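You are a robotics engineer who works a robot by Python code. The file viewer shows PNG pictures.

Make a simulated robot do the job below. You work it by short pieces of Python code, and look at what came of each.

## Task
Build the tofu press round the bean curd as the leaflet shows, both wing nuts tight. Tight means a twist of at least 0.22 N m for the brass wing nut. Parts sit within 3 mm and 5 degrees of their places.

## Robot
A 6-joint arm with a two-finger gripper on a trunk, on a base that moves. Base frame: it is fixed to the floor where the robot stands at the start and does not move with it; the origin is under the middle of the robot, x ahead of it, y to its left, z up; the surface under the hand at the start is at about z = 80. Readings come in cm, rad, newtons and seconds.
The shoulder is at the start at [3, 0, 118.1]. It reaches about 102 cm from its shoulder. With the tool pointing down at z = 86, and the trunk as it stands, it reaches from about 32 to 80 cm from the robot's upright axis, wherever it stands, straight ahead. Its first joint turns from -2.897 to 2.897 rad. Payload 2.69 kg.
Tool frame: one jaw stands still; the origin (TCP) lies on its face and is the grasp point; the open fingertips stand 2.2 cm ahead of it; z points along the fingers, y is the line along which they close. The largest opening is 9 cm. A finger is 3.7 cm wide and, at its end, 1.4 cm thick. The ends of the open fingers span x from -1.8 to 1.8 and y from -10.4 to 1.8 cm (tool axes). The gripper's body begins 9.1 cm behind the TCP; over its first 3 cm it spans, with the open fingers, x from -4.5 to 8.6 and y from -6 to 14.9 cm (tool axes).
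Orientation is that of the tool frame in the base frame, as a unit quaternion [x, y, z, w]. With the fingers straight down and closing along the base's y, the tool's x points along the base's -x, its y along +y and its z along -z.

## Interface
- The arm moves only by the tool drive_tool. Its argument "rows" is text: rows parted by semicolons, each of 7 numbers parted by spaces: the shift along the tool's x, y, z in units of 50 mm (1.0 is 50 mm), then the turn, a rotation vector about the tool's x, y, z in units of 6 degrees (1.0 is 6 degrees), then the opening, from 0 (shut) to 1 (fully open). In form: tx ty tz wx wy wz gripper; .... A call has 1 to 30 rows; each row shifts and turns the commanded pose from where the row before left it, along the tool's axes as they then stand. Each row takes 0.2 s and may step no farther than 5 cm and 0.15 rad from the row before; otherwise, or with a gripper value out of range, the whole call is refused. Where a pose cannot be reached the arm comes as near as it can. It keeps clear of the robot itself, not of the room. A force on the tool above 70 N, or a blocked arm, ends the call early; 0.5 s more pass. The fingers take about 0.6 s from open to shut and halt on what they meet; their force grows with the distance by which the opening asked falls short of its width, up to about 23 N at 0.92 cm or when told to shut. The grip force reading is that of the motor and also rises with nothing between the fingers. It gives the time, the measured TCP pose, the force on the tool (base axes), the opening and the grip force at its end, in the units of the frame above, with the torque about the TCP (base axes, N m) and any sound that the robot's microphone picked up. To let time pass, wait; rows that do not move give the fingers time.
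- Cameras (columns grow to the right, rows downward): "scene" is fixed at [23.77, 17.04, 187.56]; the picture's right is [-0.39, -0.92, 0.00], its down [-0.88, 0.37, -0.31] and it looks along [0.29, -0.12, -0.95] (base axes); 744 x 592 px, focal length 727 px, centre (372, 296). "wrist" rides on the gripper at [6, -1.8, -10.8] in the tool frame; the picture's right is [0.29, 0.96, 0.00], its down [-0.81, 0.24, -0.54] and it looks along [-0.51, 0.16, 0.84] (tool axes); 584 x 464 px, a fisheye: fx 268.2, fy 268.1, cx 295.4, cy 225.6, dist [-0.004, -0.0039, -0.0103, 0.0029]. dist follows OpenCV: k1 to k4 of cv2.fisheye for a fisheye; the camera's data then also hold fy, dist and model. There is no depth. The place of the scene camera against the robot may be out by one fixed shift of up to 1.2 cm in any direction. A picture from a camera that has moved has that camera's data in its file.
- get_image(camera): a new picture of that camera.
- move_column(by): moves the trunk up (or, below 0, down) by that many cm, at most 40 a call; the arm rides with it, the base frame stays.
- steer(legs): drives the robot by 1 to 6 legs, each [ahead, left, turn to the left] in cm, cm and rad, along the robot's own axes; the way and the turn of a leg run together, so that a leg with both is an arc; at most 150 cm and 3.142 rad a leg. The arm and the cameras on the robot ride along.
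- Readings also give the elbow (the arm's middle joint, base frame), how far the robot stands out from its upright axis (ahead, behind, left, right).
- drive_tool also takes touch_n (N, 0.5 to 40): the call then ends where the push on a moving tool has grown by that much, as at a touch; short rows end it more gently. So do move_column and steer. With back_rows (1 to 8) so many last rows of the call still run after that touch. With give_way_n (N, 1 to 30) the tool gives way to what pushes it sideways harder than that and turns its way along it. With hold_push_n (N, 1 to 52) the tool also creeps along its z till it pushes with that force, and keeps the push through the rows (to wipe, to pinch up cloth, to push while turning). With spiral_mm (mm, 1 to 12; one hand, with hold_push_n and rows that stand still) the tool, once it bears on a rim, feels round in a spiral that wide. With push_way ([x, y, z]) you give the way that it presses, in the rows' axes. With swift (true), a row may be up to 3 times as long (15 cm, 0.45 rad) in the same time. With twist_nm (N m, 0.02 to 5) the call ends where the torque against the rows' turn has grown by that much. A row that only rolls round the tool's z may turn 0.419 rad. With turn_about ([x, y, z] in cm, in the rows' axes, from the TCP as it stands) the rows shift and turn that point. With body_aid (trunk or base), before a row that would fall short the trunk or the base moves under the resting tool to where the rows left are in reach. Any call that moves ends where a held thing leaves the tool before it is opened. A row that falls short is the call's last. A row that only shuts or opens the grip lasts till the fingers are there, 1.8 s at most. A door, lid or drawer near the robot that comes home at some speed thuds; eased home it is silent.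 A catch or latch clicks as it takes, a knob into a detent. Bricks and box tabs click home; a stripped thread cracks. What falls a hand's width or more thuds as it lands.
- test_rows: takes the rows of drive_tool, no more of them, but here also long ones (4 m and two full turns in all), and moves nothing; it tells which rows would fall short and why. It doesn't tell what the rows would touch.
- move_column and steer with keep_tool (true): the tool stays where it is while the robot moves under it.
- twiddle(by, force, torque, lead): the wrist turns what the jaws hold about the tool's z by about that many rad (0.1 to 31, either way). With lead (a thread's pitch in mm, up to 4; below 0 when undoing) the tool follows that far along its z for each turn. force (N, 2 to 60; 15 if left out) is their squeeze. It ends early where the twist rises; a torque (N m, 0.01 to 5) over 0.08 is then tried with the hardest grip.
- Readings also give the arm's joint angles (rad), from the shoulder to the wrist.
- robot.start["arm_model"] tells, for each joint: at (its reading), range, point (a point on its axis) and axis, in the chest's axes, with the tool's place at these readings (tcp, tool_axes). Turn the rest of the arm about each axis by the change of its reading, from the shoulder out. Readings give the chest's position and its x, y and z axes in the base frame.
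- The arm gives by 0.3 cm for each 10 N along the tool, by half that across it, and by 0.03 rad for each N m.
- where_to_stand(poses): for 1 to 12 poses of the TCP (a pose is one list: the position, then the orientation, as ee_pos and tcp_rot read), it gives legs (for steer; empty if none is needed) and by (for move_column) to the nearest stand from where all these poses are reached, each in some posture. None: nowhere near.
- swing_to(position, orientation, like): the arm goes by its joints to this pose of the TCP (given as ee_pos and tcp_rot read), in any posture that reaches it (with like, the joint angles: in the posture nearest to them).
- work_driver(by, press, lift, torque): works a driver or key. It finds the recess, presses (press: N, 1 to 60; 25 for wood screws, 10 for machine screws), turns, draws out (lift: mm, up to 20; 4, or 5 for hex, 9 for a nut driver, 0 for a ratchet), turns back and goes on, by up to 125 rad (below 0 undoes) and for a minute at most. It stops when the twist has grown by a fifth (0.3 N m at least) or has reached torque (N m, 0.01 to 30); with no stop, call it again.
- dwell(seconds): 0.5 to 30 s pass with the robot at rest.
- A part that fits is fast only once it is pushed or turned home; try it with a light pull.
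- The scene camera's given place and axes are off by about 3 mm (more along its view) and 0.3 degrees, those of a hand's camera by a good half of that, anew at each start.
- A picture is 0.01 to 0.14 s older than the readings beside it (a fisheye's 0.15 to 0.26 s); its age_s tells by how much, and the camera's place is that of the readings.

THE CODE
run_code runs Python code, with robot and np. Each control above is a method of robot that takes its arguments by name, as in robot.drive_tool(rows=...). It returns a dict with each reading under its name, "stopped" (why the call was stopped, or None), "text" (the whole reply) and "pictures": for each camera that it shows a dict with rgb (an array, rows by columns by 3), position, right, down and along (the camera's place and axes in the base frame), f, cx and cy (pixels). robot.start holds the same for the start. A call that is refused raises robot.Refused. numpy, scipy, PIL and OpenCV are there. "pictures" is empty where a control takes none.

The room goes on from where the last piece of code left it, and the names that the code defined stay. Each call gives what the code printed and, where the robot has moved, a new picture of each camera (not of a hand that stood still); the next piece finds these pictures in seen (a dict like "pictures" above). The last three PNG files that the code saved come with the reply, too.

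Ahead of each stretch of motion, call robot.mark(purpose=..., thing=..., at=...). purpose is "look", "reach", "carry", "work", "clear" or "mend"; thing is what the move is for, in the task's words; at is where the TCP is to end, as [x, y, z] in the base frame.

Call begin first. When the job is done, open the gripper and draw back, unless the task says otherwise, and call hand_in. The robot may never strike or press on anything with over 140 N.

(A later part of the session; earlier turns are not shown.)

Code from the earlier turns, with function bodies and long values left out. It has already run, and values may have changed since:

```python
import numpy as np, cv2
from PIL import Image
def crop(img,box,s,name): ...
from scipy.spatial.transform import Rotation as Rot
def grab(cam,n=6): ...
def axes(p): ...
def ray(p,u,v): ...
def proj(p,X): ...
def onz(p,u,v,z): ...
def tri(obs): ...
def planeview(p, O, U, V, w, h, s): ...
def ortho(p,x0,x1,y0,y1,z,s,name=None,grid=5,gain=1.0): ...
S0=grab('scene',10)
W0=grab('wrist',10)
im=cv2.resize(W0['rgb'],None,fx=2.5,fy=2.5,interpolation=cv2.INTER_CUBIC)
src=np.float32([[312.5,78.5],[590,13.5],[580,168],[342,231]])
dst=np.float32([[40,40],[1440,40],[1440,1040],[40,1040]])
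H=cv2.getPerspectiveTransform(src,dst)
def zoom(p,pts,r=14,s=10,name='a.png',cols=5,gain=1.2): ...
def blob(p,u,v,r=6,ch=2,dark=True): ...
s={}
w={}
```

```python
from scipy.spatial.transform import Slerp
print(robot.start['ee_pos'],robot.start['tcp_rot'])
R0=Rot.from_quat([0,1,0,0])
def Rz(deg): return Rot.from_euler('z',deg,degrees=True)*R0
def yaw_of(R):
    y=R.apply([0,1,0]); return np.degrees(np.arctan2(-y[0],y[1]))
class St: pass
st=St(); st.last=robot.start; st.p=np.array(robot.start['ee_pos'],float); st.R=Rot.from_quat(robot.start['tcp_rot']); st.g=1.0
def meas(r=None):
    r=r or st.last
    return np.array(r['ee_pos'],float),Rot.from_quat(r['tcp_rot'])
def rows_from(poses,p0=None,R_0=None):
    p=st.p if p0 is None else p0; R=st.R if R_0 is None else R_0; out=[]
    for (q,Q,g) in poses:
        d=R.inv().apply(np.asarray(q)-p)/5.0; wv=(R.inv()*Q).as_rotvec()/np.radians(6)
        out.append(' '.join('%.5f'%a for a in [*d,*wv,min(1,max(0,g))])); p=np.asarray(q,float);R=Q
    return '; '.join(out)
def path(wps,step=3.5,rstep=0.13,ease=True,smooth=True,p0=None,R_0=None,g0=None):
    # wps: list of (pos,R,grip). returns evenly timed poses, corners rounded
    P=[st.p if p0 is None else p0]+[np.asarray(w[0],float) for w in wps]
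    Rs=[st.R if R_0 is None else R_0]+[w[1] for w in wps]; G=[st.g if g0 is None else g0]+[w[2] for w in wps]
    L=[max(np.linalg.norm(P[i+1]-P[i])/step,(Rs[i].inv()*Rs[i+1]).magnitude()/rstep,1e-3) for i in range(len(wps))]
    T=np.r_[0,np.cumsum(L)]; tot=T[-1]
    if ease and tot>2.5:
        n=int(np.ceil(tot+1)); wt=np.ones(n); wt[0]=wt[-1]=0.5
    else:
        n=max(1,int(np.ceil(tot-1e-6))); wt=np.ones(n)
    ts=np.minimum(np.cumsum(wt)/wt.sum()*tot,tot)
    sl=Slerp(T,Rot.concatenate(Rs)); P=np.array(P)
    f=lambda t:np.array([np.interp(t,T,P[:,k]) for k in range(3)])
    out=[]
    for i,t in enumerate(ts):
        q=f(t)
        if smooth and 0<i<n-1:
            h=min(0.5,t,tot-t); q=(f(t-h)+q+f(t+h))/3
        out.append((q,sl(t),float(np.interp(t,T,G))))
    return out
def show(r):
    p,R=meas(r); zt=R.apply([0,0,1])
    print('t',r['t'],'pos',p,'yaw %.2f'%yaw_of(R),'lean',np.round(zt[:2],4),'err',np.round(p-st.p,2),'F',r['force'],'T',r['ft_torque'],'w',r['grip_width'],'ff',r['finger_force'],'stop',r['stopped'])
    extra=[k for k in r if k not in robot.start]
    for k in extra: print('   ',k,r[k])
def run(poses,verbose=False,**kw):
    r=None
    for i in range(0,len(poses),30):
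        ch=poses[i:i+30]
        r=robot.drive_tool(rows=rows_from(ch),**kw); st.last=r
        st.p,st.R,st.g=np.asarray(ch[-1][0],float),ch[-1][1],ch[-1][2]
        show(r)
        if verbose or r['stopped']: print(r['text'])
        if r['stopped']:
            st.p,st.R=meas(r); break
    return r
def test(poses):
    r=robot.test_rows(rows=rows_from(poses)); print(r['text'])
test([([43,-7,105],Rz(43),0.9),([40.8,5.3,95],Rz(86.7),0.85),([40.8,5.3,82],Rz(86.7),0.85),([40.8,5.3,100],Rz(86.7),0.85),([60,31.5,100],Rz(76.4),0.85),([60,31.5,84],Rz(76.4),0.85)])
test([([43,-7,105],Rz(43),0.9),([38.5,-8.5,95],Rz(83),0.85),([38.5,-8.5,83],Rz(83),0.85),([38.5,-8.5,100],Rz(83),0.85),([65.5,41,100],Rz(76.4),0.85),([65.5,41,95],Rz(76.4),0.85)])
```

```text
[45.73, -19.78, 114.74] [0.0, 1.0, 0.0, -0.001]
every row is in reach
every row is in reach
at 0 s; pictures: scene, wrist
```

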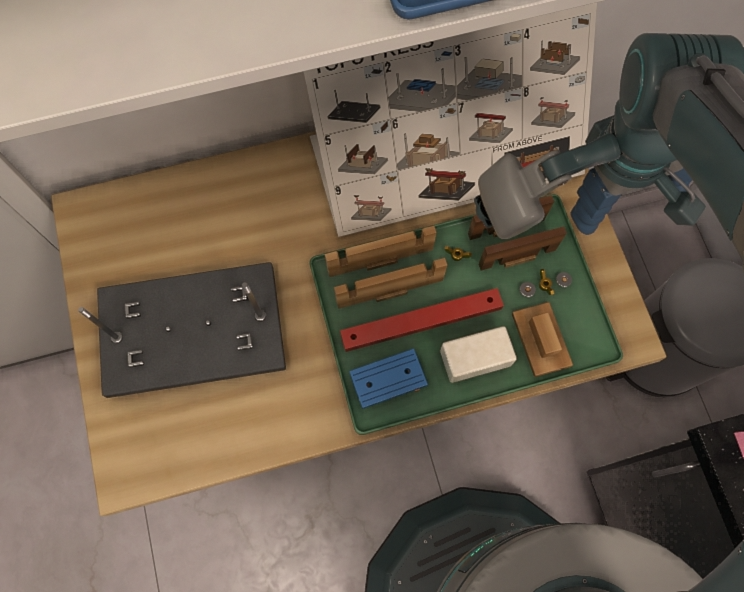

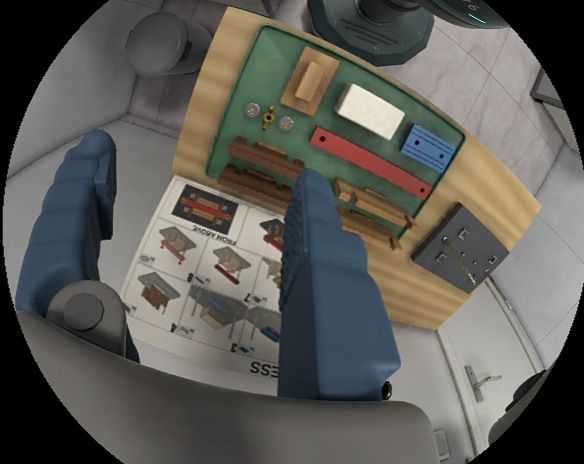

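```python
views={}
def snap(name,n=5,scene=False):
    p=grab('wrist',n); p['tp'],p['tR']=meas(); p['w']=st.last['grip_width']; views[name]=p
    return p
W0['tp'],W0['tR']=meas(robot.start); views['W0']=W0
robot.mark(purpose='reach',thing='blue drain plate',at=[40.6,5.2,82.5])
r=run(path([([43,-6,103],Rz(48),0.92)]),verbose=True)
W1=snap('W1')
r=run(path([([40.6,5.0,92],Rz(86.7),0.82)]))
W2=snap('W2')
Image.fromarray(W1['rgb']).resize((1168,928),Image.LANCZOS).save('a.png')
Image.fromarray(W2['rgb']).resize((1168,928),Image.LANCZOS).save('b.png')
```

```text
t 2.9 pos [ 42.91  -5.97 102.91] yaw 48.16 lean [ 0.0008 -0.0018] err [-0.09  0.03 -0.09] F [-0.5, -0.2, -0.4] T [0.04, 0.0, -0.01] w 8.99 ff 0.2 stop None
    joints allow a turn about the tool's z of [4.014, -1.92]
t: 2.9
ee_pos: [42.91, -5.97, 102.91]
tcp_rot: [-0.408, 0.913, -0.001, 0.0]
force: [-0.5, -0.2, -0.4]
ft_torque: [0.04, 0.0, -0.01]
grip_width: 8.99
finger_force: 0.2
joint angles: [0.147, 0.302, 0.0, 2.244, -0.005, 0.593, -0.984]
elbow: [18.92, -2.42, 155.76]
joints allow a turn about the tool's z of: [4.014, -1.92]
trunk travel left (down, up): [-25.0, 29.0]
robot x, y, heading: [-0.33, -0.69, -0.002]
stands out: [52.2, 27.0, 27.0, 27.0]
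chest position: [0.32, -0.05, 118.07]
chest axes: [[1.0, 0.0, -0.0024], [0.0, 1.0, 0.0003], [0.0024, -0.0003, 1.0]]
t 6.3 pos [40.55  5.11 92.01] yaw 86.68 lean [-0.0015 -0.0042] err [-0.05  0.11  0.01] F [0.5, -0.3, -0.3] T [-0.02, 0.02, -0.01] w 7.39 ff 0.0 stop None
    joints allow a turn about the tool's z of [4.363, -1.571]
at 6 s; pictures: scene, wrist, a.png, b.png
```

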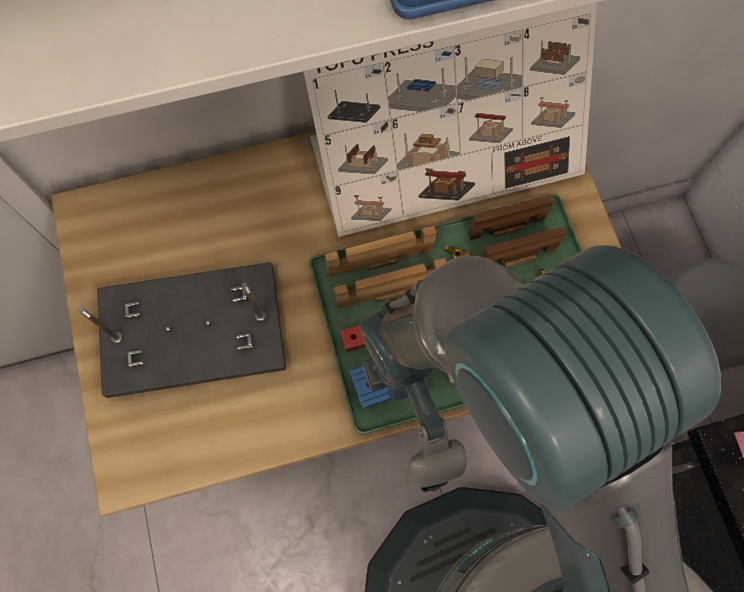

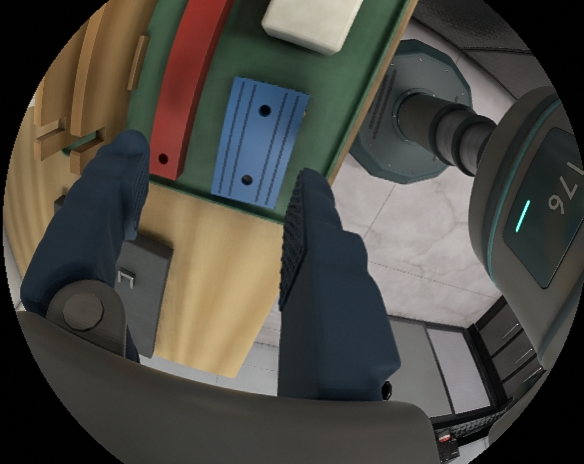

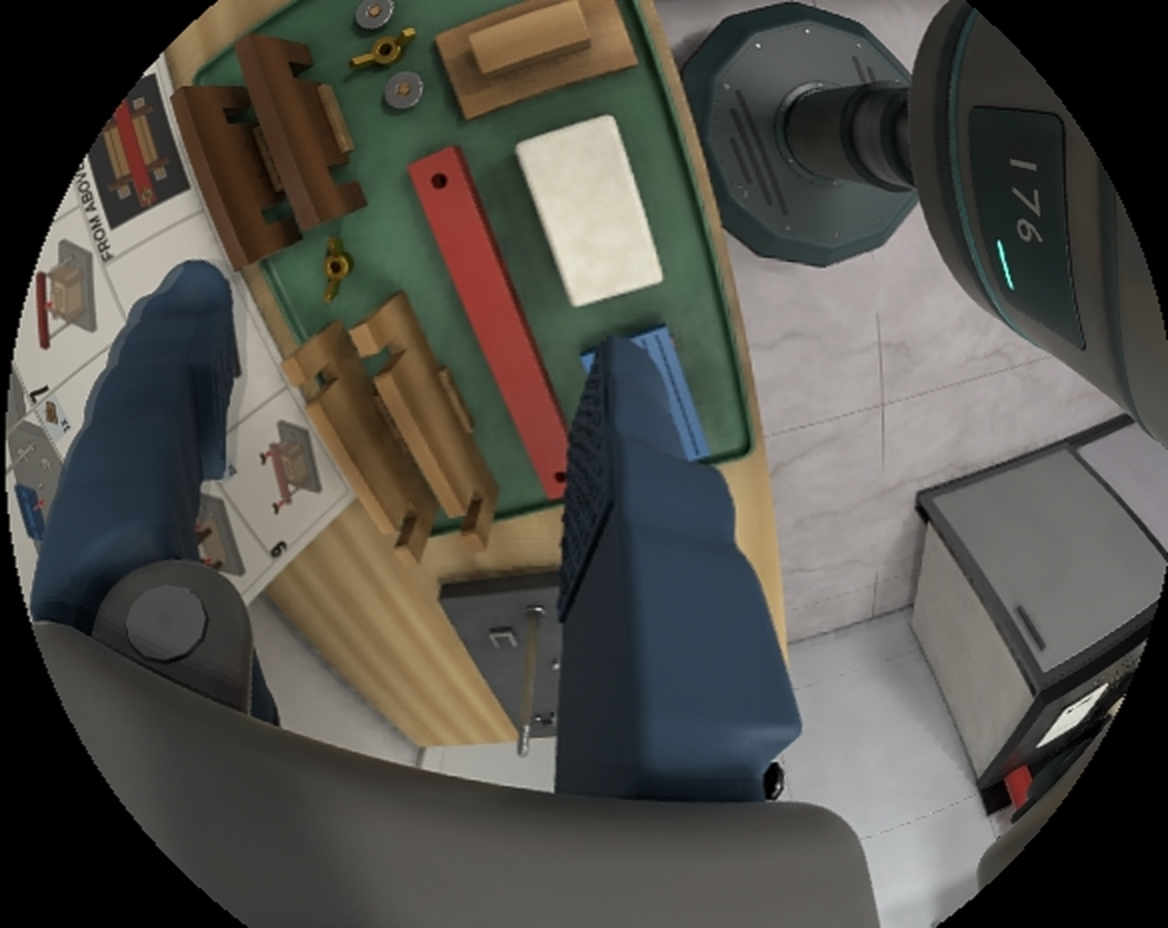

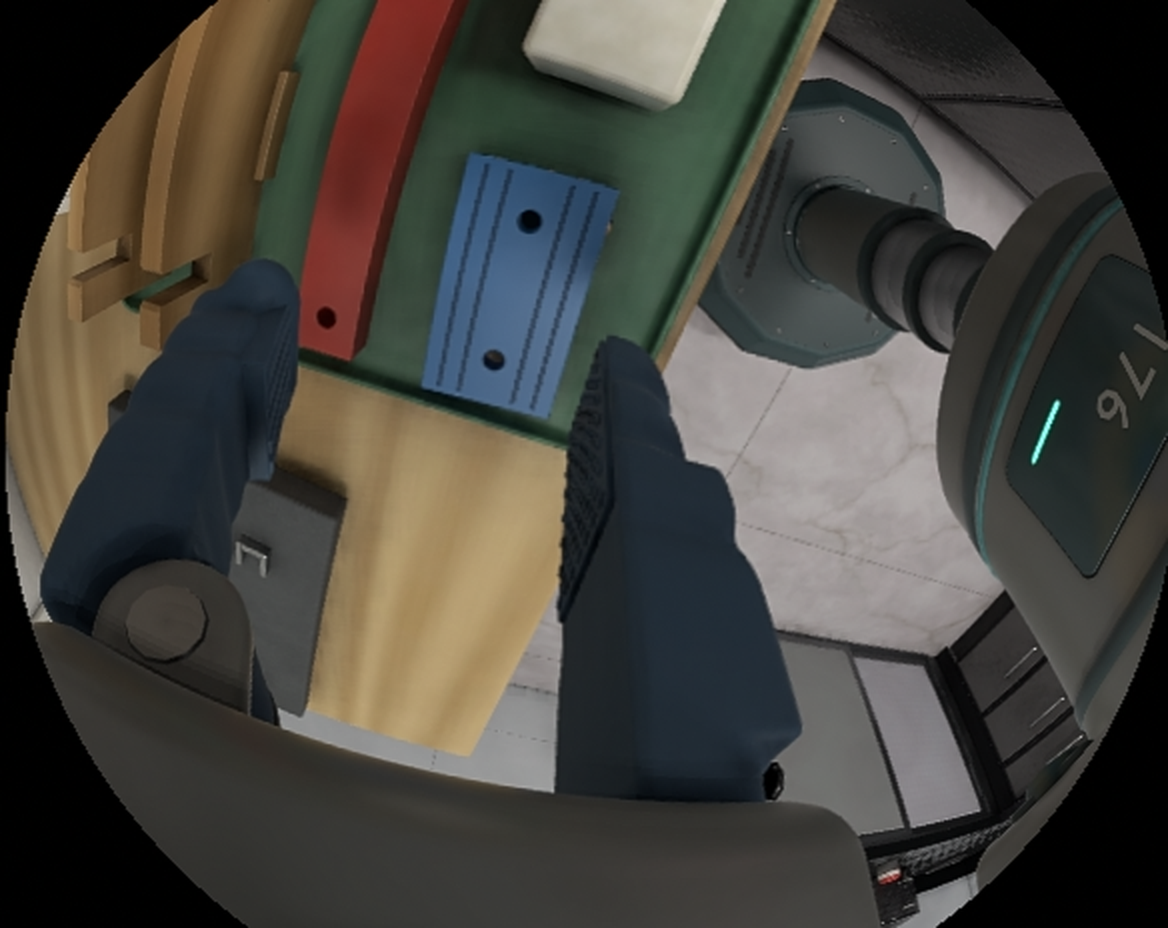

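```python
S1=grab('scene',8); views['S']=S0
obs={}
for k in s: obs[('S',k)]=s[k]
for k in w: obs[('W0',k)]=w[k]
obs[('S','tc1')]=(99.8,515.3); obs[('S','tc2')]=(665.8,356.5); obs[('S','tc3')]=(51.3,194.2)
obs[('W0','tc1')]=(541.2,205.9); obs[('W0','tc2')]=(227.3,5.6)
del obs[('W0','tc3')]; obs[('W0','rod2')]=(474.0,283.6); obs[('W0','rod1')]=(510.3,308.2)
obs[('W2','bl1')]=blob(W2,246.5,179.5,8,2); obs[('W2','bl2')]=blob(W2,264.5,110.5,9,2); obs[('W2','bar1')]=blob(W2,163,158.5,8,0)
obs[('W1','bar2')]=blob(W1,219.5,90,7,0); obs[('W1','wa1')]=blob(W1,202,45,5,[1,0,-1],False); obs[('W1','wa2')]=blob(W1,187,5.5,4,[1,0,-1],False)
obs[('W1','nut1')]=blob(W1,192.5,24.5,5,0); obs[('W1','nut2')]=blob(W1,169,133,5,0); obs[('S','nut2')]=blob(S0,457.5,253.5,4,0)
obs[('W1','rod2')]=(261.5,375.5); obs[('W2','tc1')]=(235.5,378); obs[('W1','tc3')]=(212,373.5)
# blue plate corners: near/far (x), left/right (y)
obs[('S','bFL')]=(349.2,370.7); obs[('S','bFR')]=(413.5,348.5); obs[('S','bNR')]=(427.3,384.3); obs[('S','bNL')]=(362.5,407.5)
obs[('W2','bFL')]=(210.5,193); obs[('W2','bFR')]=(234.5,75.5); obs[('W2','bNR')]=(309.5,94); obs[('W2','bNL')]=(274,208.5)
obs[('W1','bFR')]=(290.5,176.5); obs[('W1','bNR')]=(332.5,162.5)
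def check(view,keys=None,name='a.png',r=14,s=9,cols=6,gain=1.3):
    keys=keys or [k for (v,k) in obs if v==view]
    print(view,keys); zoom(views[view],[obs[(view,k)] for k in keys],name=name,r=r,s=s,cols=cols,gain=gain)
check('S',['nut2','bFL','bFR','bNR','bNL'],'a.png'); check('W1',None,'b.png'); check('W2',None,'c.png')
```

```text
S ['nut2', 'bFL', 'bFR', 'bNR', 'bNL']
W1 ['bar2', 'wa1', 'wa2', 'nut1', 'nut2', 'rod2', 'tc3', 'bFR', 'bNR']
W2 ['bl1', 'bl2', 'bar1', 'tc1', 'bFL', 'bFR', 'bNR', 'bNL']
at 6 s; pictures: a.png, b.png, c.png
```

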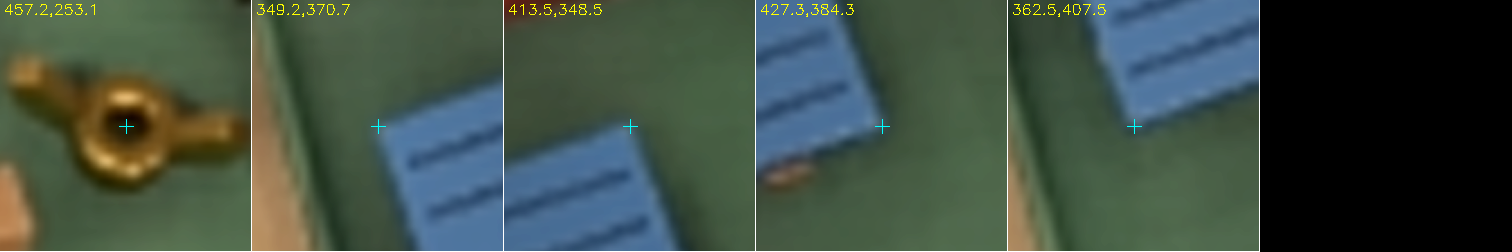

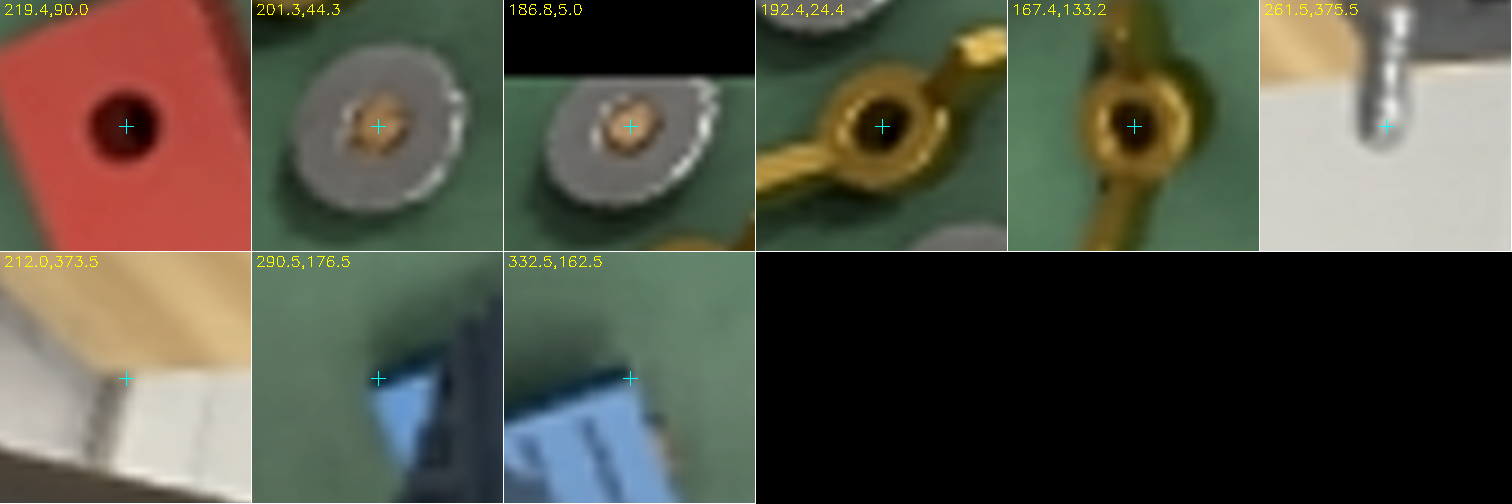

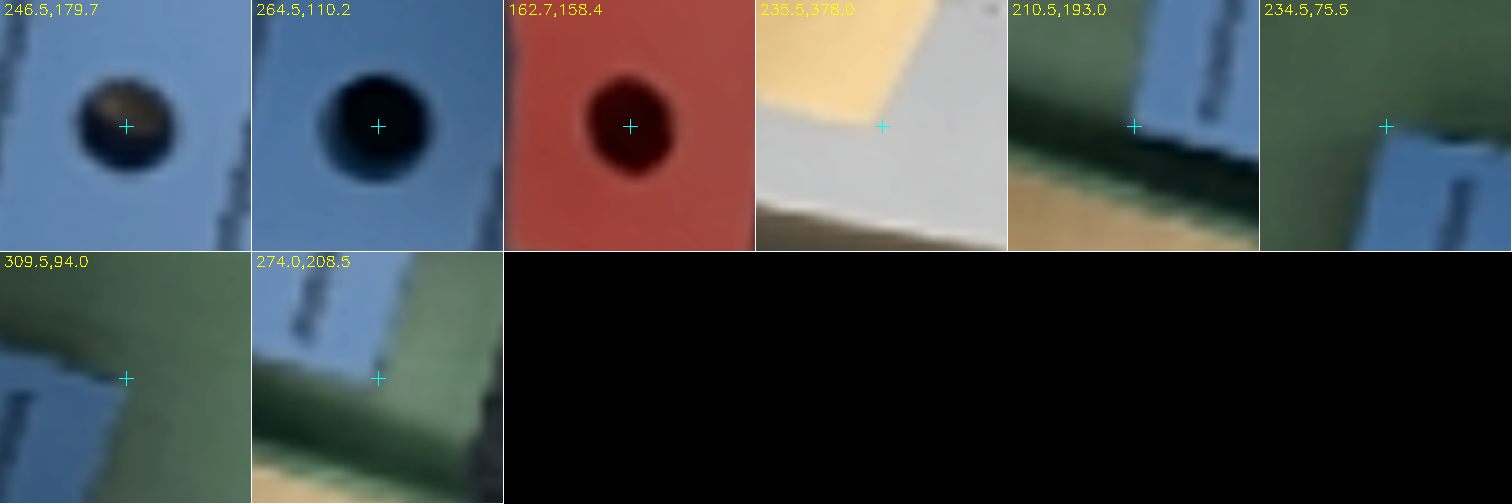

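```python
from scipy.optimize import least_squares
obs[('W1','rod2')]=(261.2,376.2); obs[('W1','tc3')]=(209,373); obs[('W1','bFR')]=(289.3,177.8); obs[('W1','bNR')]=(332.9,163.6)
obs[('W2','tc1')]=(234.2,378); obs[('W2','bFR')]=(234.5,75.8); obs[('W2','bNR')]=(309.8,94.7); obs[('W2','bNL')]=(274,208.9); obs[('W2','bl2')]=(264.3,110.3); obs[('W2','bl1')]=(246.5,179.5)
obs[('S','bFL')]=(349.0,370.5); obs[('S','bFR')]=(413.6,348.2); obs[('S','bNR')]=(427.7,384.3); obs[('S','bNL')]=(362.1,407.8)
sig={}
for k in obs:
    if k[1] in('tc3',): sig[k]=1.2
    elif k[1][:2] in('tc','pi','ro'): sig[k]=0.5
cal=dict(sp=np.zeros(3),sr=np.zeros(3),wp=np.zeros(3),wr=np.zeros(3))
def corr(p,c=None,dv=None):
    c=c or cal; q=dict(p); A=axes(p)
    if p.get('model')=='fisheye':
        q['position']=p['position']+p['tR'].apply(c['wp']); A2=Rot.from_rotvec(c['wr']).as_matrix()@A
        if dv is not None:
            q['position']=q['position']+dv[:3]; A2=Rot.from_rotvec(dv[3:]).apply(A2)
    else:
        q['position']=p['position']+c['sp']; A2=Rot.from_rotvec(c['sr']).as_matrix()@A
    q['right'],q['down'],q['along']=A2
    return q
PT={}
def bundle(verbose=True,extra=None):
    names=sorted({k for (v,k) in obs if sum(1 for (a,b) in obs if b==k)>1})
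    vs=sorted({v for (v,k) in obs if v!='S'})
    X0=np.array([tri([(corr(views[v]),*obs[(v,k2)]) for (v,k2) in obs if k2==k])[0] for k in names])
    keys=[k for k in obs if k[1] in names]; idx={n:i for i,n in enumerate(names)}
    byv={v:[k for k in keys if k[0]==v] for v in vs+['S']}
    def unpack(x): return dict(sp=x[:3],sr=x[3:6],wp=x[6:9],wr=x[9:12]),x[12:12+6*len(vs)].reshape(-1,6),x[12+6*len(vs):].reshape(-1,3)
    def f(x):
        c,dv,X=unpack(x); out=[]
        for v in byv:
            if not byv[v]: continue
            q=corr(views[v],c,None if v=='S' else dv[vs.index(v)])
            e=proj(q,X[[idx[k[1]] for k in byv[v]]])-np.array([obs[k] for k in byv[v]])
            out.append((e/np.array([sig.get(k,0.3) for k in byv[v]])[:,None]).ravel())
        out+= [c['sp']/0.8,c['sr']/0.004,c['wp']/0.13,c['wr']/0.0025,(dv/[.025,.025,.025,.0008,.0008,.0008]).ravel()]
        if extra: out.append(extra({n:X[i] for n,i in idx.items()}))
        return np.concatenate(out)
    x0=np.r_[cal['sp'],cal['sr'],cal['wp'],cal['wr'],np.zeros(6*len(vs)),X0.ravel()]
    sol=least_squares(f,x0,loss='soft_l1',x_scale='jac'); c,dv,X=unpack(sol.x); cal.update(c)
    cov=np.linalg.pinv(sol.jac.T@sol.jac); sd=np.sqrt(np.diag(cov))
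    print({k:np.round(v,4) for k,v in c.items()},'sd',sd[:12].round(4),'cost',round(sol.cost,1),len(keys))
    for n,i in idx.items():
        PT[n]=X[i]
        if verbose: print(n,X[i].round(2),' '.join('%s:%s'%(v,np.round(proj(corr(views[v],c,None if v=='S' else dv[vs.index(v)]),X[i])-obs[(v,k)],1)) for (v,k) in keys if k==n))
    return dict(zip(vs,dv))
dv=bundle()
```

```text
{'sp': array([ 0.5559, -0.7039,  0.4165]), 'sr': array([-0.0013, -0.0027, -0.0035]), 'wp': array([0.001 , 0.0994, 0.0104]), 'wr': array([ 0.0013, -0.0024, -0.0012])} sd [0.404  0.4164 0.4457 0.0035 0.004  0.0028 0.088  0.1128 0.1296 0.0023
 0.0024 0.0024] cost 11.2 49
bFL [47.03 10.21 82.16] S:[0.1 0.3] W2:[-0.1 -0. ]
bFR [4.644e+01 1.000e-02 8.213e+01] S:[-0.1  0. ] W2:[ 0.1 -0.1] W1:[-0.1  0.1]
bNL [41.21 10.56 82.1 ] S:[-0. -0.] W2:[ 0. -0.]
bNR [40.63  0.33 82.51] S:[ 0.1 -0.5] W2:[-0.   0.3] W1:[ 0.  -0.4]
bar1 [51.64  7.65 82.35] S:[-0.  -0.2] W0:[0.2 0.1] W2:[ 0.2 -0. ]
bar2 [ 48.89 -13.83  82.12] S:[-0.1  0.2] W0:[0.1 0. ] W1:[-0.2 -0.1]
bl1 [44.03  8.3  82.11] S:[-0. -0.] W0:[0. 0.] W2:[ 0. -0.]
bl2 [43.68  2.3  82.04] S:[0.1 0.1] W0:[ 0. -0.] W2:[-0.1  0. ]
nut1 [ 48.1  -23.27  81.31] S:[-0.1 -0.2] W0:[ 0. -0.] W1:[ 0.1 -0. ]
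nut2 [ 57.96 -12.7   81.5 ] W1:[0.1 0. ] S:[ 0.  -0.1]
pin1 [63.35 32.77 83.26] S:[0.  0.2] W0:[-0.2  0.3]
pin2 [61.95 26.97 83.21] S:[0.  0.1] W0:[-0.1  0.1]
rod1 [65.23 40.39 96.7 ] S:[-0.  -0.2] W0:[ 0.2 -0.3]
rod2 [60.11 19.42 96.76] S:[-0.1  0.2] W0:[-0.  -0.7] W1:[-0.5  0.3]
tc1 [42.07 50.75 79.85] S:[-0.1 -0.2] W0:[-0.  -0.1] W2:[0.4 0. ]
tc2 [ 30.68 -35.39  79.58] S:[0.2 0. ] W0:[0.2 0.2]
tc3 [93.87 43.75 79.92] S:[ 0. -0.] W1:[ 0. -0.]
wa1 [ 48.35 -20.24  81.28] S:[-0.   0.1] W0:[0. 0.] W1:[-0.1 -0. ]
wa2 [ 47.56 -26.21  81.33] S:[0.  0.1] W0:[-0.   0.1] W1:[-0. -0.]
at 6 s; pictures: none, as the robot has not moved
```

```python
def toolcam(p):
    q=corr(p); Ri=p['tR'].inv(); t=dict(q); t['position']=Ri.apply(q['position']-p['tp'])
    t['right'],t['down'],t['along']=Ri.apply(axes(q)); return t
def profile(p,x=1.85,s=50,gain=2.2):
    t=toolcam(p); im=planeview(t,[x,-12,-10],[0,1,0],[0,0,1],17,14,s)
    im=np.clip(255*(im/255.)**0.6,0,255).astype(np.uint8).copy(); ov=im.copy()
    for y in range(-12,6): cv2.line(ov,((y+12)*s,0),((y+12)*s,14*s),(255,255,0),1); cv2.putText(im,str(y),((y+12)*s+2,12),0,0.45,(255,255,0),1)
    for z in range(-10,5): cv2.line(ov,(0,(z+10)*s),(17*s,(z+10)*s),(255,255,0),1); cv2.putText(im,str(z),(2,(z+10)*s-2),0,0.45,(255,255,0),1)
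    return cv2.addWeighted(im,0.75,ov,0.25,0)
print(toolcam(W2)['position'],axes(toolcam(W2)))
Image.fromarray(np.hstack([profile(W0),profile(W2)])).save('a.png')
crop(W1['rgb'],(270,150,370,240),10,'b.png')
ortho(corr(W2),37,54,-5,14,82.1,55,'c.png',grid=1,gain=1.3)
```

```text
[  5.96216011  -1.87292695 -10.7966932 ] [[ 2.88014779e-01  9.57638941e-01 -6.89265277e-04]
 [-8.07957613e-01  2.42694030e-01 -5.37009982e-01]
 [-5.13988325e-01  1.55156113e-01  8.43634930e-01]]
at 6 s; pictures: a.png, b.png, c.png
```

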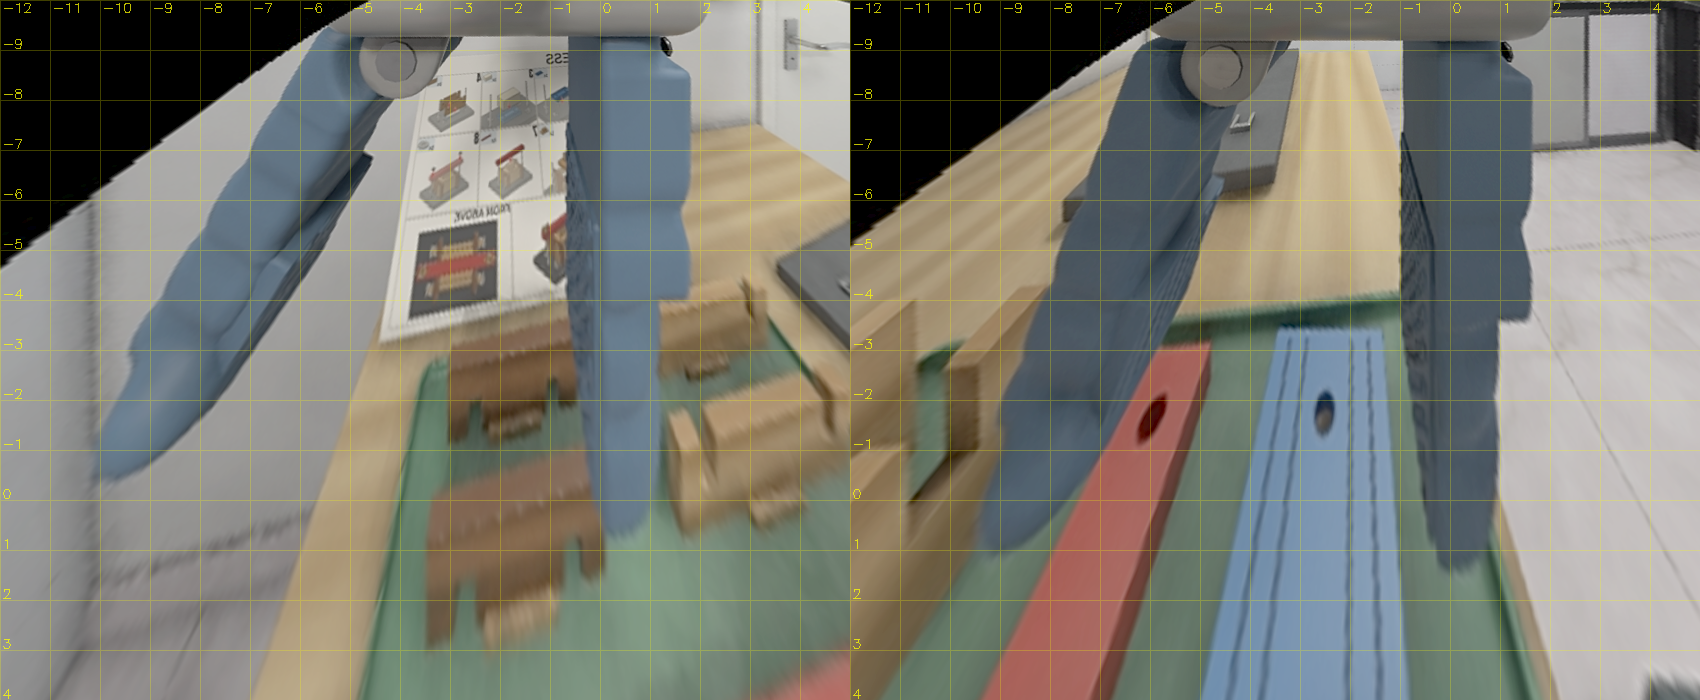

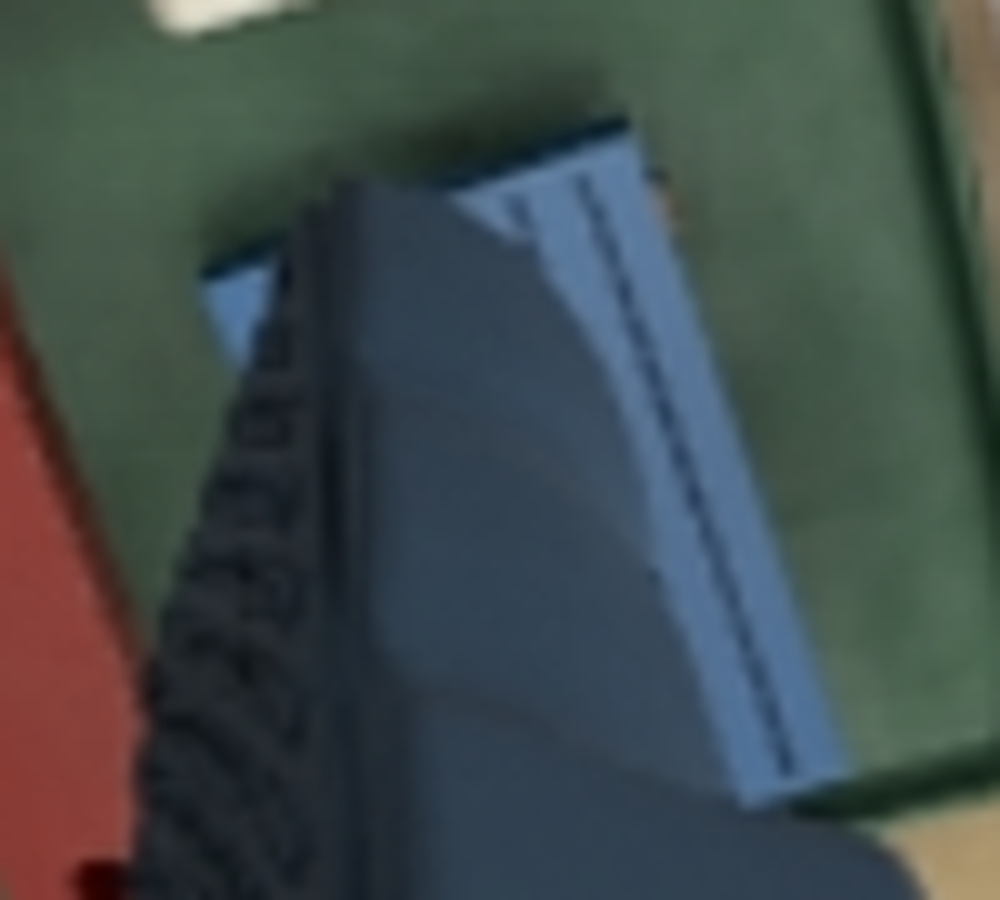

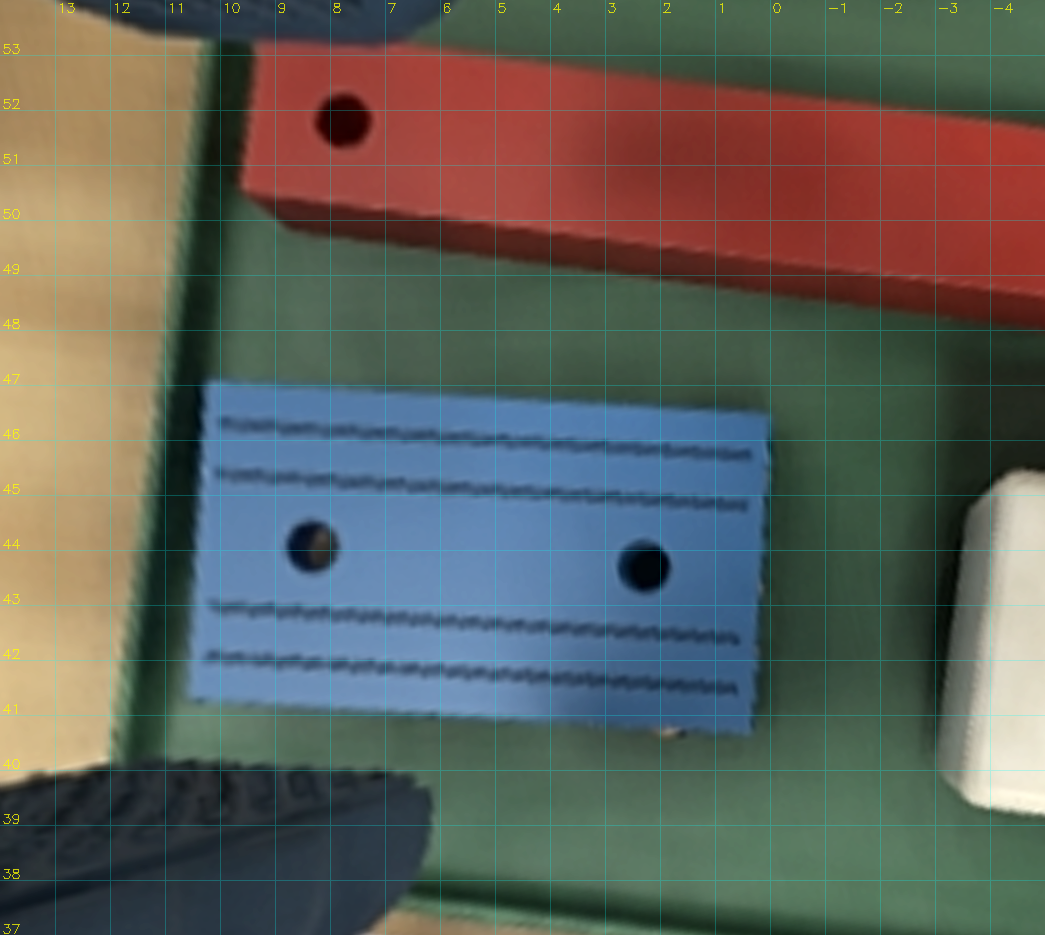

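```python
for n in ['W0','W1','W2']:
    p=views[n]; Ri=p['tR'].inv()
    d=Ri.apply(p['position']-p['tp']); print(n,p['position'],p['tp'],d.round(3),'base err',p['tR'].apply(d-[6,-1.8,-10.8]).round(3)); print(Ri.apply(axes(p)).round(4))
r=robot.get_image(camera='wrist'); print(r['text']); print({a:b for a,b in r['pictures']['wrist'].items() if a!='rgb'})
print({a:b for a,b in seen['wrist'].items() if a!='rgb'})
print(st.last['text'])
am=robot.start['arm_model']
def fk(r):
    q=np.array(r['joint angles'])-np.array(am['at']); p=np.array(am['tcp'],float); A=np.array(am['tool_axes'],float)
    for i in range(6,-1,-1):
        ax=np.array(am['axis'][i],float)
        if np.linalg.norm(ax)<0.5: continue
        Q=Rot.from_rotvec(ax/np.linalg.norm(ax)*q[i]); c=np.array(am['point'][i]); p=Q.apply(p-c)+c; A=Q.apply(A)
    C=np.array(r['chest axes']); return p@C+r['chest position'],A@C
print(fk(robot.start)); print(fk(st.last))
```

```text
W0 [ 40.02 -21.4  125.55] [ 45.73 -19.78 114.74] [  5.732  -1.62  -10.799] base err [ 0.268  0.18  -0.002]
[[ 2.882e-01  9.576e-01 -4.000e-04]
 [-8.077e-01  2.428e-01 -5.372e-01]
 [-5.143e-01  1.552e-01  8.435e-01]]
W1 [ 40.41 -11.41 113.81] [ 42.91  -5.97 102.91] [  5.729  -1.786 -10.892] base err [0.17  0.211 0.092]
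[[ 0.2901  0.957  -0.0015]
 [-0.8085  0.2443 -0.5353]
 [-0.5121  0.1566  0.8446]]
W2 [ 42.19  -0.91 102.84] [40.55  5.11 92.01] [  5.961  -1.972 -10.807] base err [0.174 0.029 0.007]
[[ 0.2877  0.9577  0.002 ]
 [-0.8083  0.244  -0.536 ]
 [-0.5137  0.1525  0.8443]]
taken
{'position': array([ 42.19,  -0.91, 102.84]), 'right': array([-9.728e-01, -2.317e-01,  5.000e-04]), 'down': array([-0.1959,  0.8233,  0.5328]), 'along': array([-0.1238,  0.5181, -0.8463]), 'f': 268.2, 'cx': 295.4, 'cy': 225.6, 'fy': 268.1, 'dist': array([-0.004 , -0.0039, -0.0103,  0.0029]), 'model': 'fisheye', 'age_s': 0.232}
{'position': array([ 42.19,  -0.91, 102.84]), 'right': array([-9.728e-01, -2.317e-01,  5.000e-04]), 'down': array([-0.1959,  0.8233,  0.5328]), 'along': array([-0.1238,  0.5181, -0.8463]), 'f': 268.2, 'cx': 295.4, 'cy': 225.6, 'fy': 268.1, 'dist': array([-0.004 , -0.0039, -0.0103,  0.0029]), 'model': 'fisheye', 'age_s': 0.232}
t: 6.3
ee_pos: [40.55, 5.11, 92.01]
tcp_rot: [-0.686, 0.727, -0.001, -0.002]
force: [0.5, -0.3, -0.3]
ft_torque: [-0.02, 0.02, -0.01]
grip_width: 7.39
finger_force: 0.0
joint angles: [-0.136, 0.532, 0.0, 2.342, -0.012, 0.264, -1.365]
elbow: [26.76, 3.03, 150.85]
joints allow a turn about the tool's z of: [4.363, -1.571]
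trunk travel left (down, up): [-25.0, 29.0]
robot x, y, heading: [-0.33, -0.69, -0.002]
stands out: [49.9, 27.0, 27.0, 27.0]
chest position: [0.31, 0.17, 118.03]
chest axes: [[1.0, 0.0, -0.0026], [0.0, 1.0, -0.0003], [0.0026, 0.0003, 1.0]]
(array([ 45.56688679, -19.78437553, 114.9679534 ]), array([[-1.00000633e+00,  5.94159049e-05, -2.36324904e-03],
       [ 5.62613973e-05,  1.00000034e+00, -1.06446486e-03],
       [ 2.36318688e-03, -1.06460382e-03, -1.00000667e+00]]))
(array([40.4777209 ,  5.2939807 , 92.16950085]), array([[-0.05822237, -0.99830383,  0.00357429],
       [-0.99830091,  0.05820342, -0.0039128 ],
       [ 0.00369813, -0.003796  , -0.99999636]]))
at 6 s; pictures: none, as the robot has not moved
```

```python
# nominal mount
An=np.mean([views[n]['tR'].inv().apply(axes(views[n])) for n in ['W0','W1','W2']],0)
U,_,Vt=np.linalg.svd(An); An=U@Vt; print(An)
Cn=np.array([6,-1.8,-10.8])
def campose(p):
    A=axes(p); U,_,Vt=np.linalg.svd(A.T@An); R=Rot.from_matrix(U@Vt)
    return p['position']-R.apply(Cn),R
for n in ['W0','W1','W2']:
    p=views[n]; p['ee']=p['tp']; p['tp'],p['tR']=campose(p); print(n,p['tp'].round(2),yaw_of(p['tR']),p['tR'].apply([0,0,1]).round(4))
def snap(name,n=5):
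    p=grab('wrist',n); p['ee']=meas()[0]; p['tp'],p['tR']=campose(p); p['w']=st.last['grip_width']; p['cmd']=(st.p.copy(),st.R); views[name]=p
    print(name,'cam-tcp',p['tp'].round(2),'yaw %.2f'%yaw_of(p['tR']),'lean',p['tR'].apply([0,0,1])[:2].round(4),'-cmd',(p['tp']-st.p).round(2),'-ee',(p['tp']-p['ee']).round(2))
    return p
Image.fromarray(np.hstack([profile(W0,1.55),profile(W2,1.55)])).save('a.png')
def gam(im,g=0.6): return np.clip(255*(im/255.)**g,0,255).astype(np.uint8)
a=gam(W0['rgb'][110:370,0:180],0.55); b=gam(W2['rgb'][110:370,0:180],0.5)
Image.fromarray(np.hstack([a,b])).resize((1440,1040),Image.LANCZOS).save('b.png')
crop(gam(W0['rgb'],0.55),(250,150,420,410),4,'c.png')
```

```text
[[ 2.88685427e-01  9.57424004e-01  1.18619838e-05]
 [-8.08176210e-01  2.43690416e-01 -5.36158740e-01]
 [-5.13334139e-01  1.54771628e-01  8.44117175e-01]]
W0 [ 46.01 -19.59 114.75] -0.030207935480179353 [-9.e-04  8.e-04 -1.e+00]
W1 [ 43.05  -5.76 103.  ] 48.2447041930746 [-0.001 -0.002 -1.   ]
W2 [40.75  5.14 92.01] 86.61927309531443 [ 5.0e-04 -4.1e-03 -1.0e+00]
at 6 s; pictures: a.png, b.png, c.png
```

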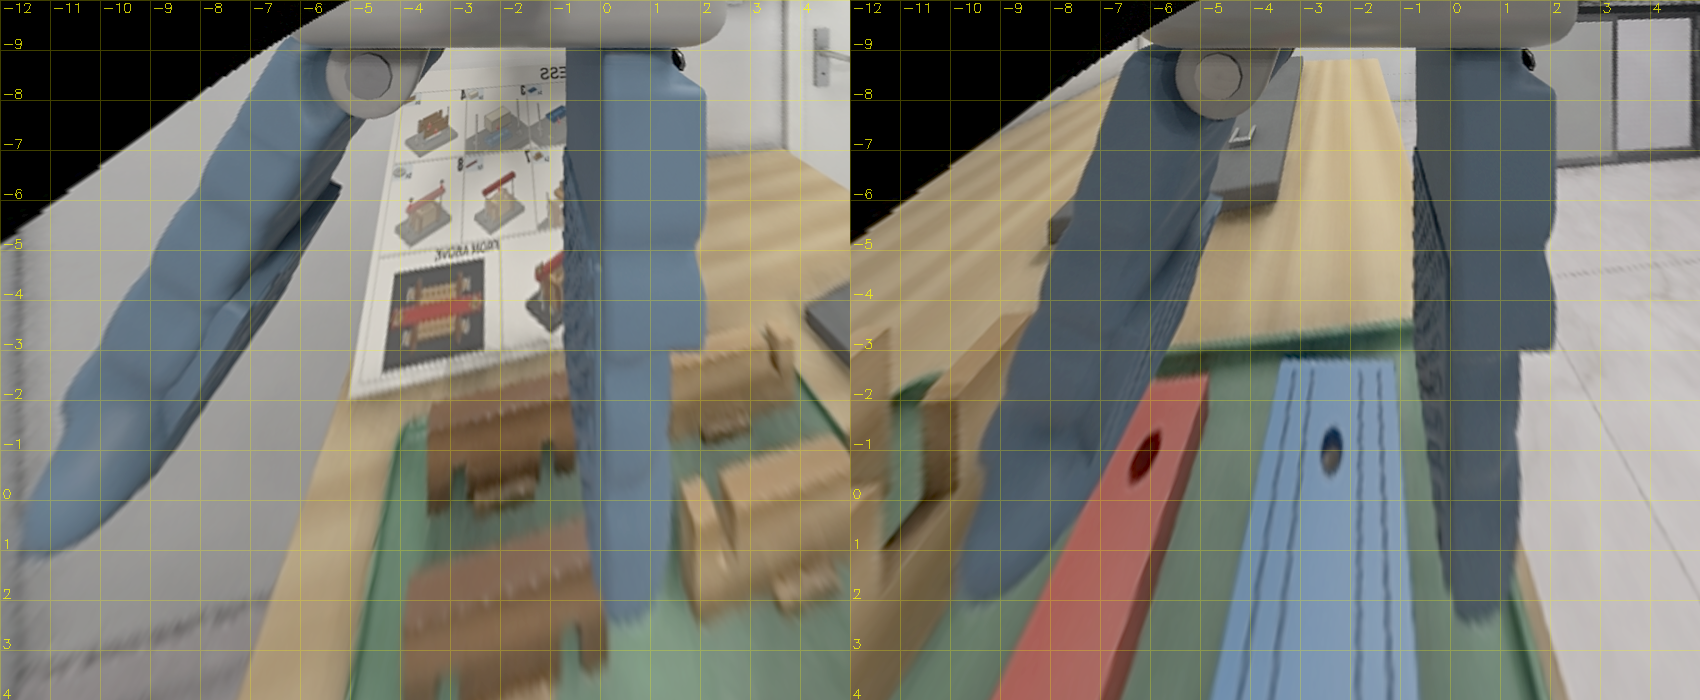

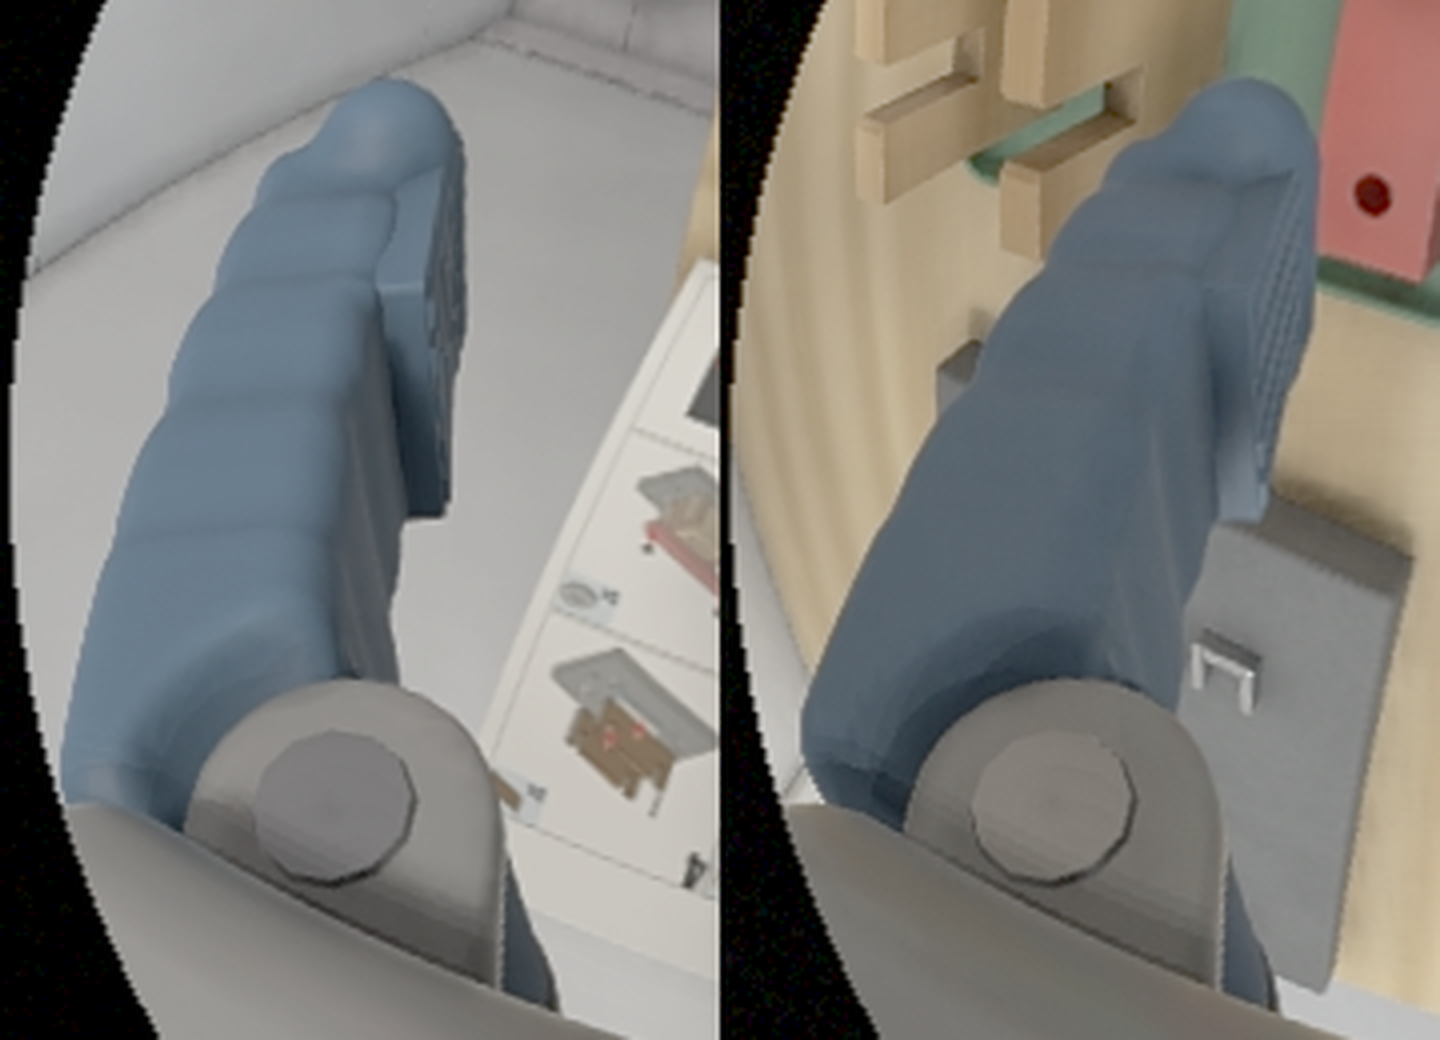

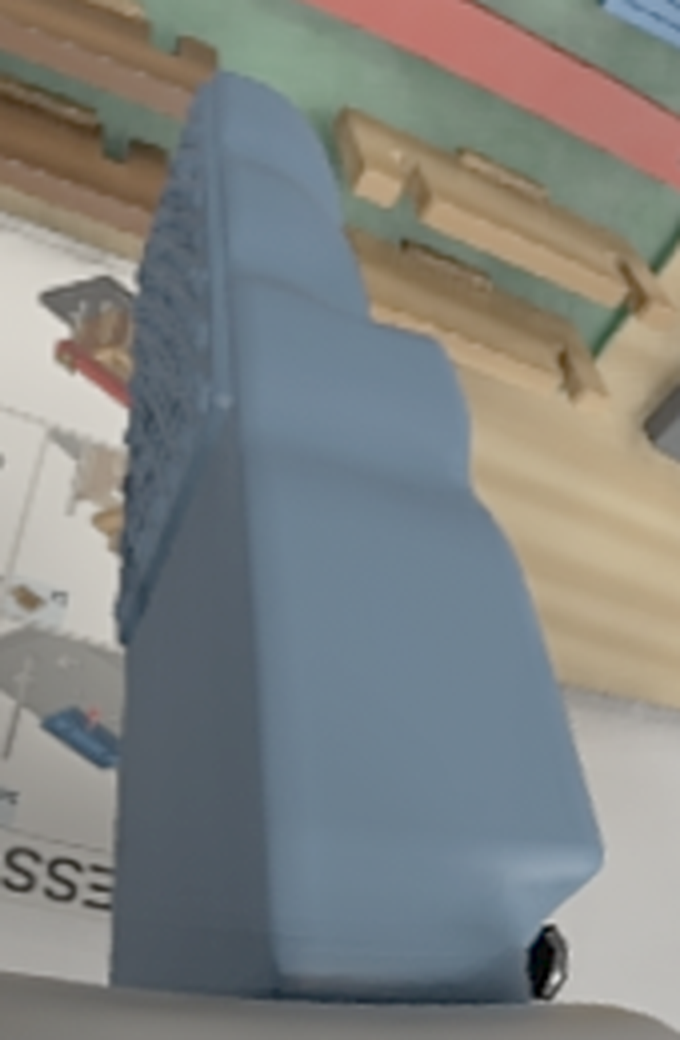

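```python
dv=bundle(False)
st.d=W2['tp']-st.p; st.dyaw=0.0
def T(p,yaw,g): return (np.asarray(p,float)-st.d,Rz(yaw-st.dyaw),g)
def ax(yaw): R=Rz(yaw); return R.apply([1,0,0]),R.apply([0,1,0])
def resync(p): st.d=p['tp']-st.p
cB=(PT['bl1']+PT['bl2'])/2; e=PT['bl1']-PT['bl2']; yB=90-np.degrees(np.arctan2(e[0],e[1])); print(cB,yB)
ex,ey=ax(yB); gB=cB+ey*3.0
r=run(path([T([gB[0],gB[1],86.3],yB,0.72)],step=2.5))
W3=snap('W3')
ortho(corr(W3),37,54,-3,14,82.1,55,'a.png',grid=1,gain=1.3)
Image.fromarray(profile(W3,1.85)).save('b.png')
```

```text
{'sp': array([ 0.5557, -0.704 ,  0.4155]), 'sr': array([-0.0013, -0.0027, -0.0035]), 'wp': array([0.0018, 0.1002, 0.0098]), 'wr': array([ 0.0012, -0.0024, -0.0012])} sd [0.4042 0.4166 0.4452 0.0035 0.004  0.0028 0.0881 0.1129 0.1296 0.0023
 0.0024 0.0024] cost 11.2 49
[43.85671336  5.29919991 82.07848527] 86.7116479030562
t 7.3 pos [40.73  5.33 86.36] yaw 86.60 lean [-0.0013  0.0043] err [0.02 0.   0.07] F [-0.6, 0.6, -0.4] T [-0.01, -0.04, -0.03] w 6.48 ff 0.1 stop None
    joints allow a turn about the tool's z of [4.363, -1.571]
W3 cam-tcp [40.88  5.42 86.4 ] yaw 86.66 lean [-0.0001  0.0045] -cmd [0.17 0.09 0.11] -ee [0.15 0.09 0.04]
at 7 s; pictures: scene, wrist, a.png, b.png
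```

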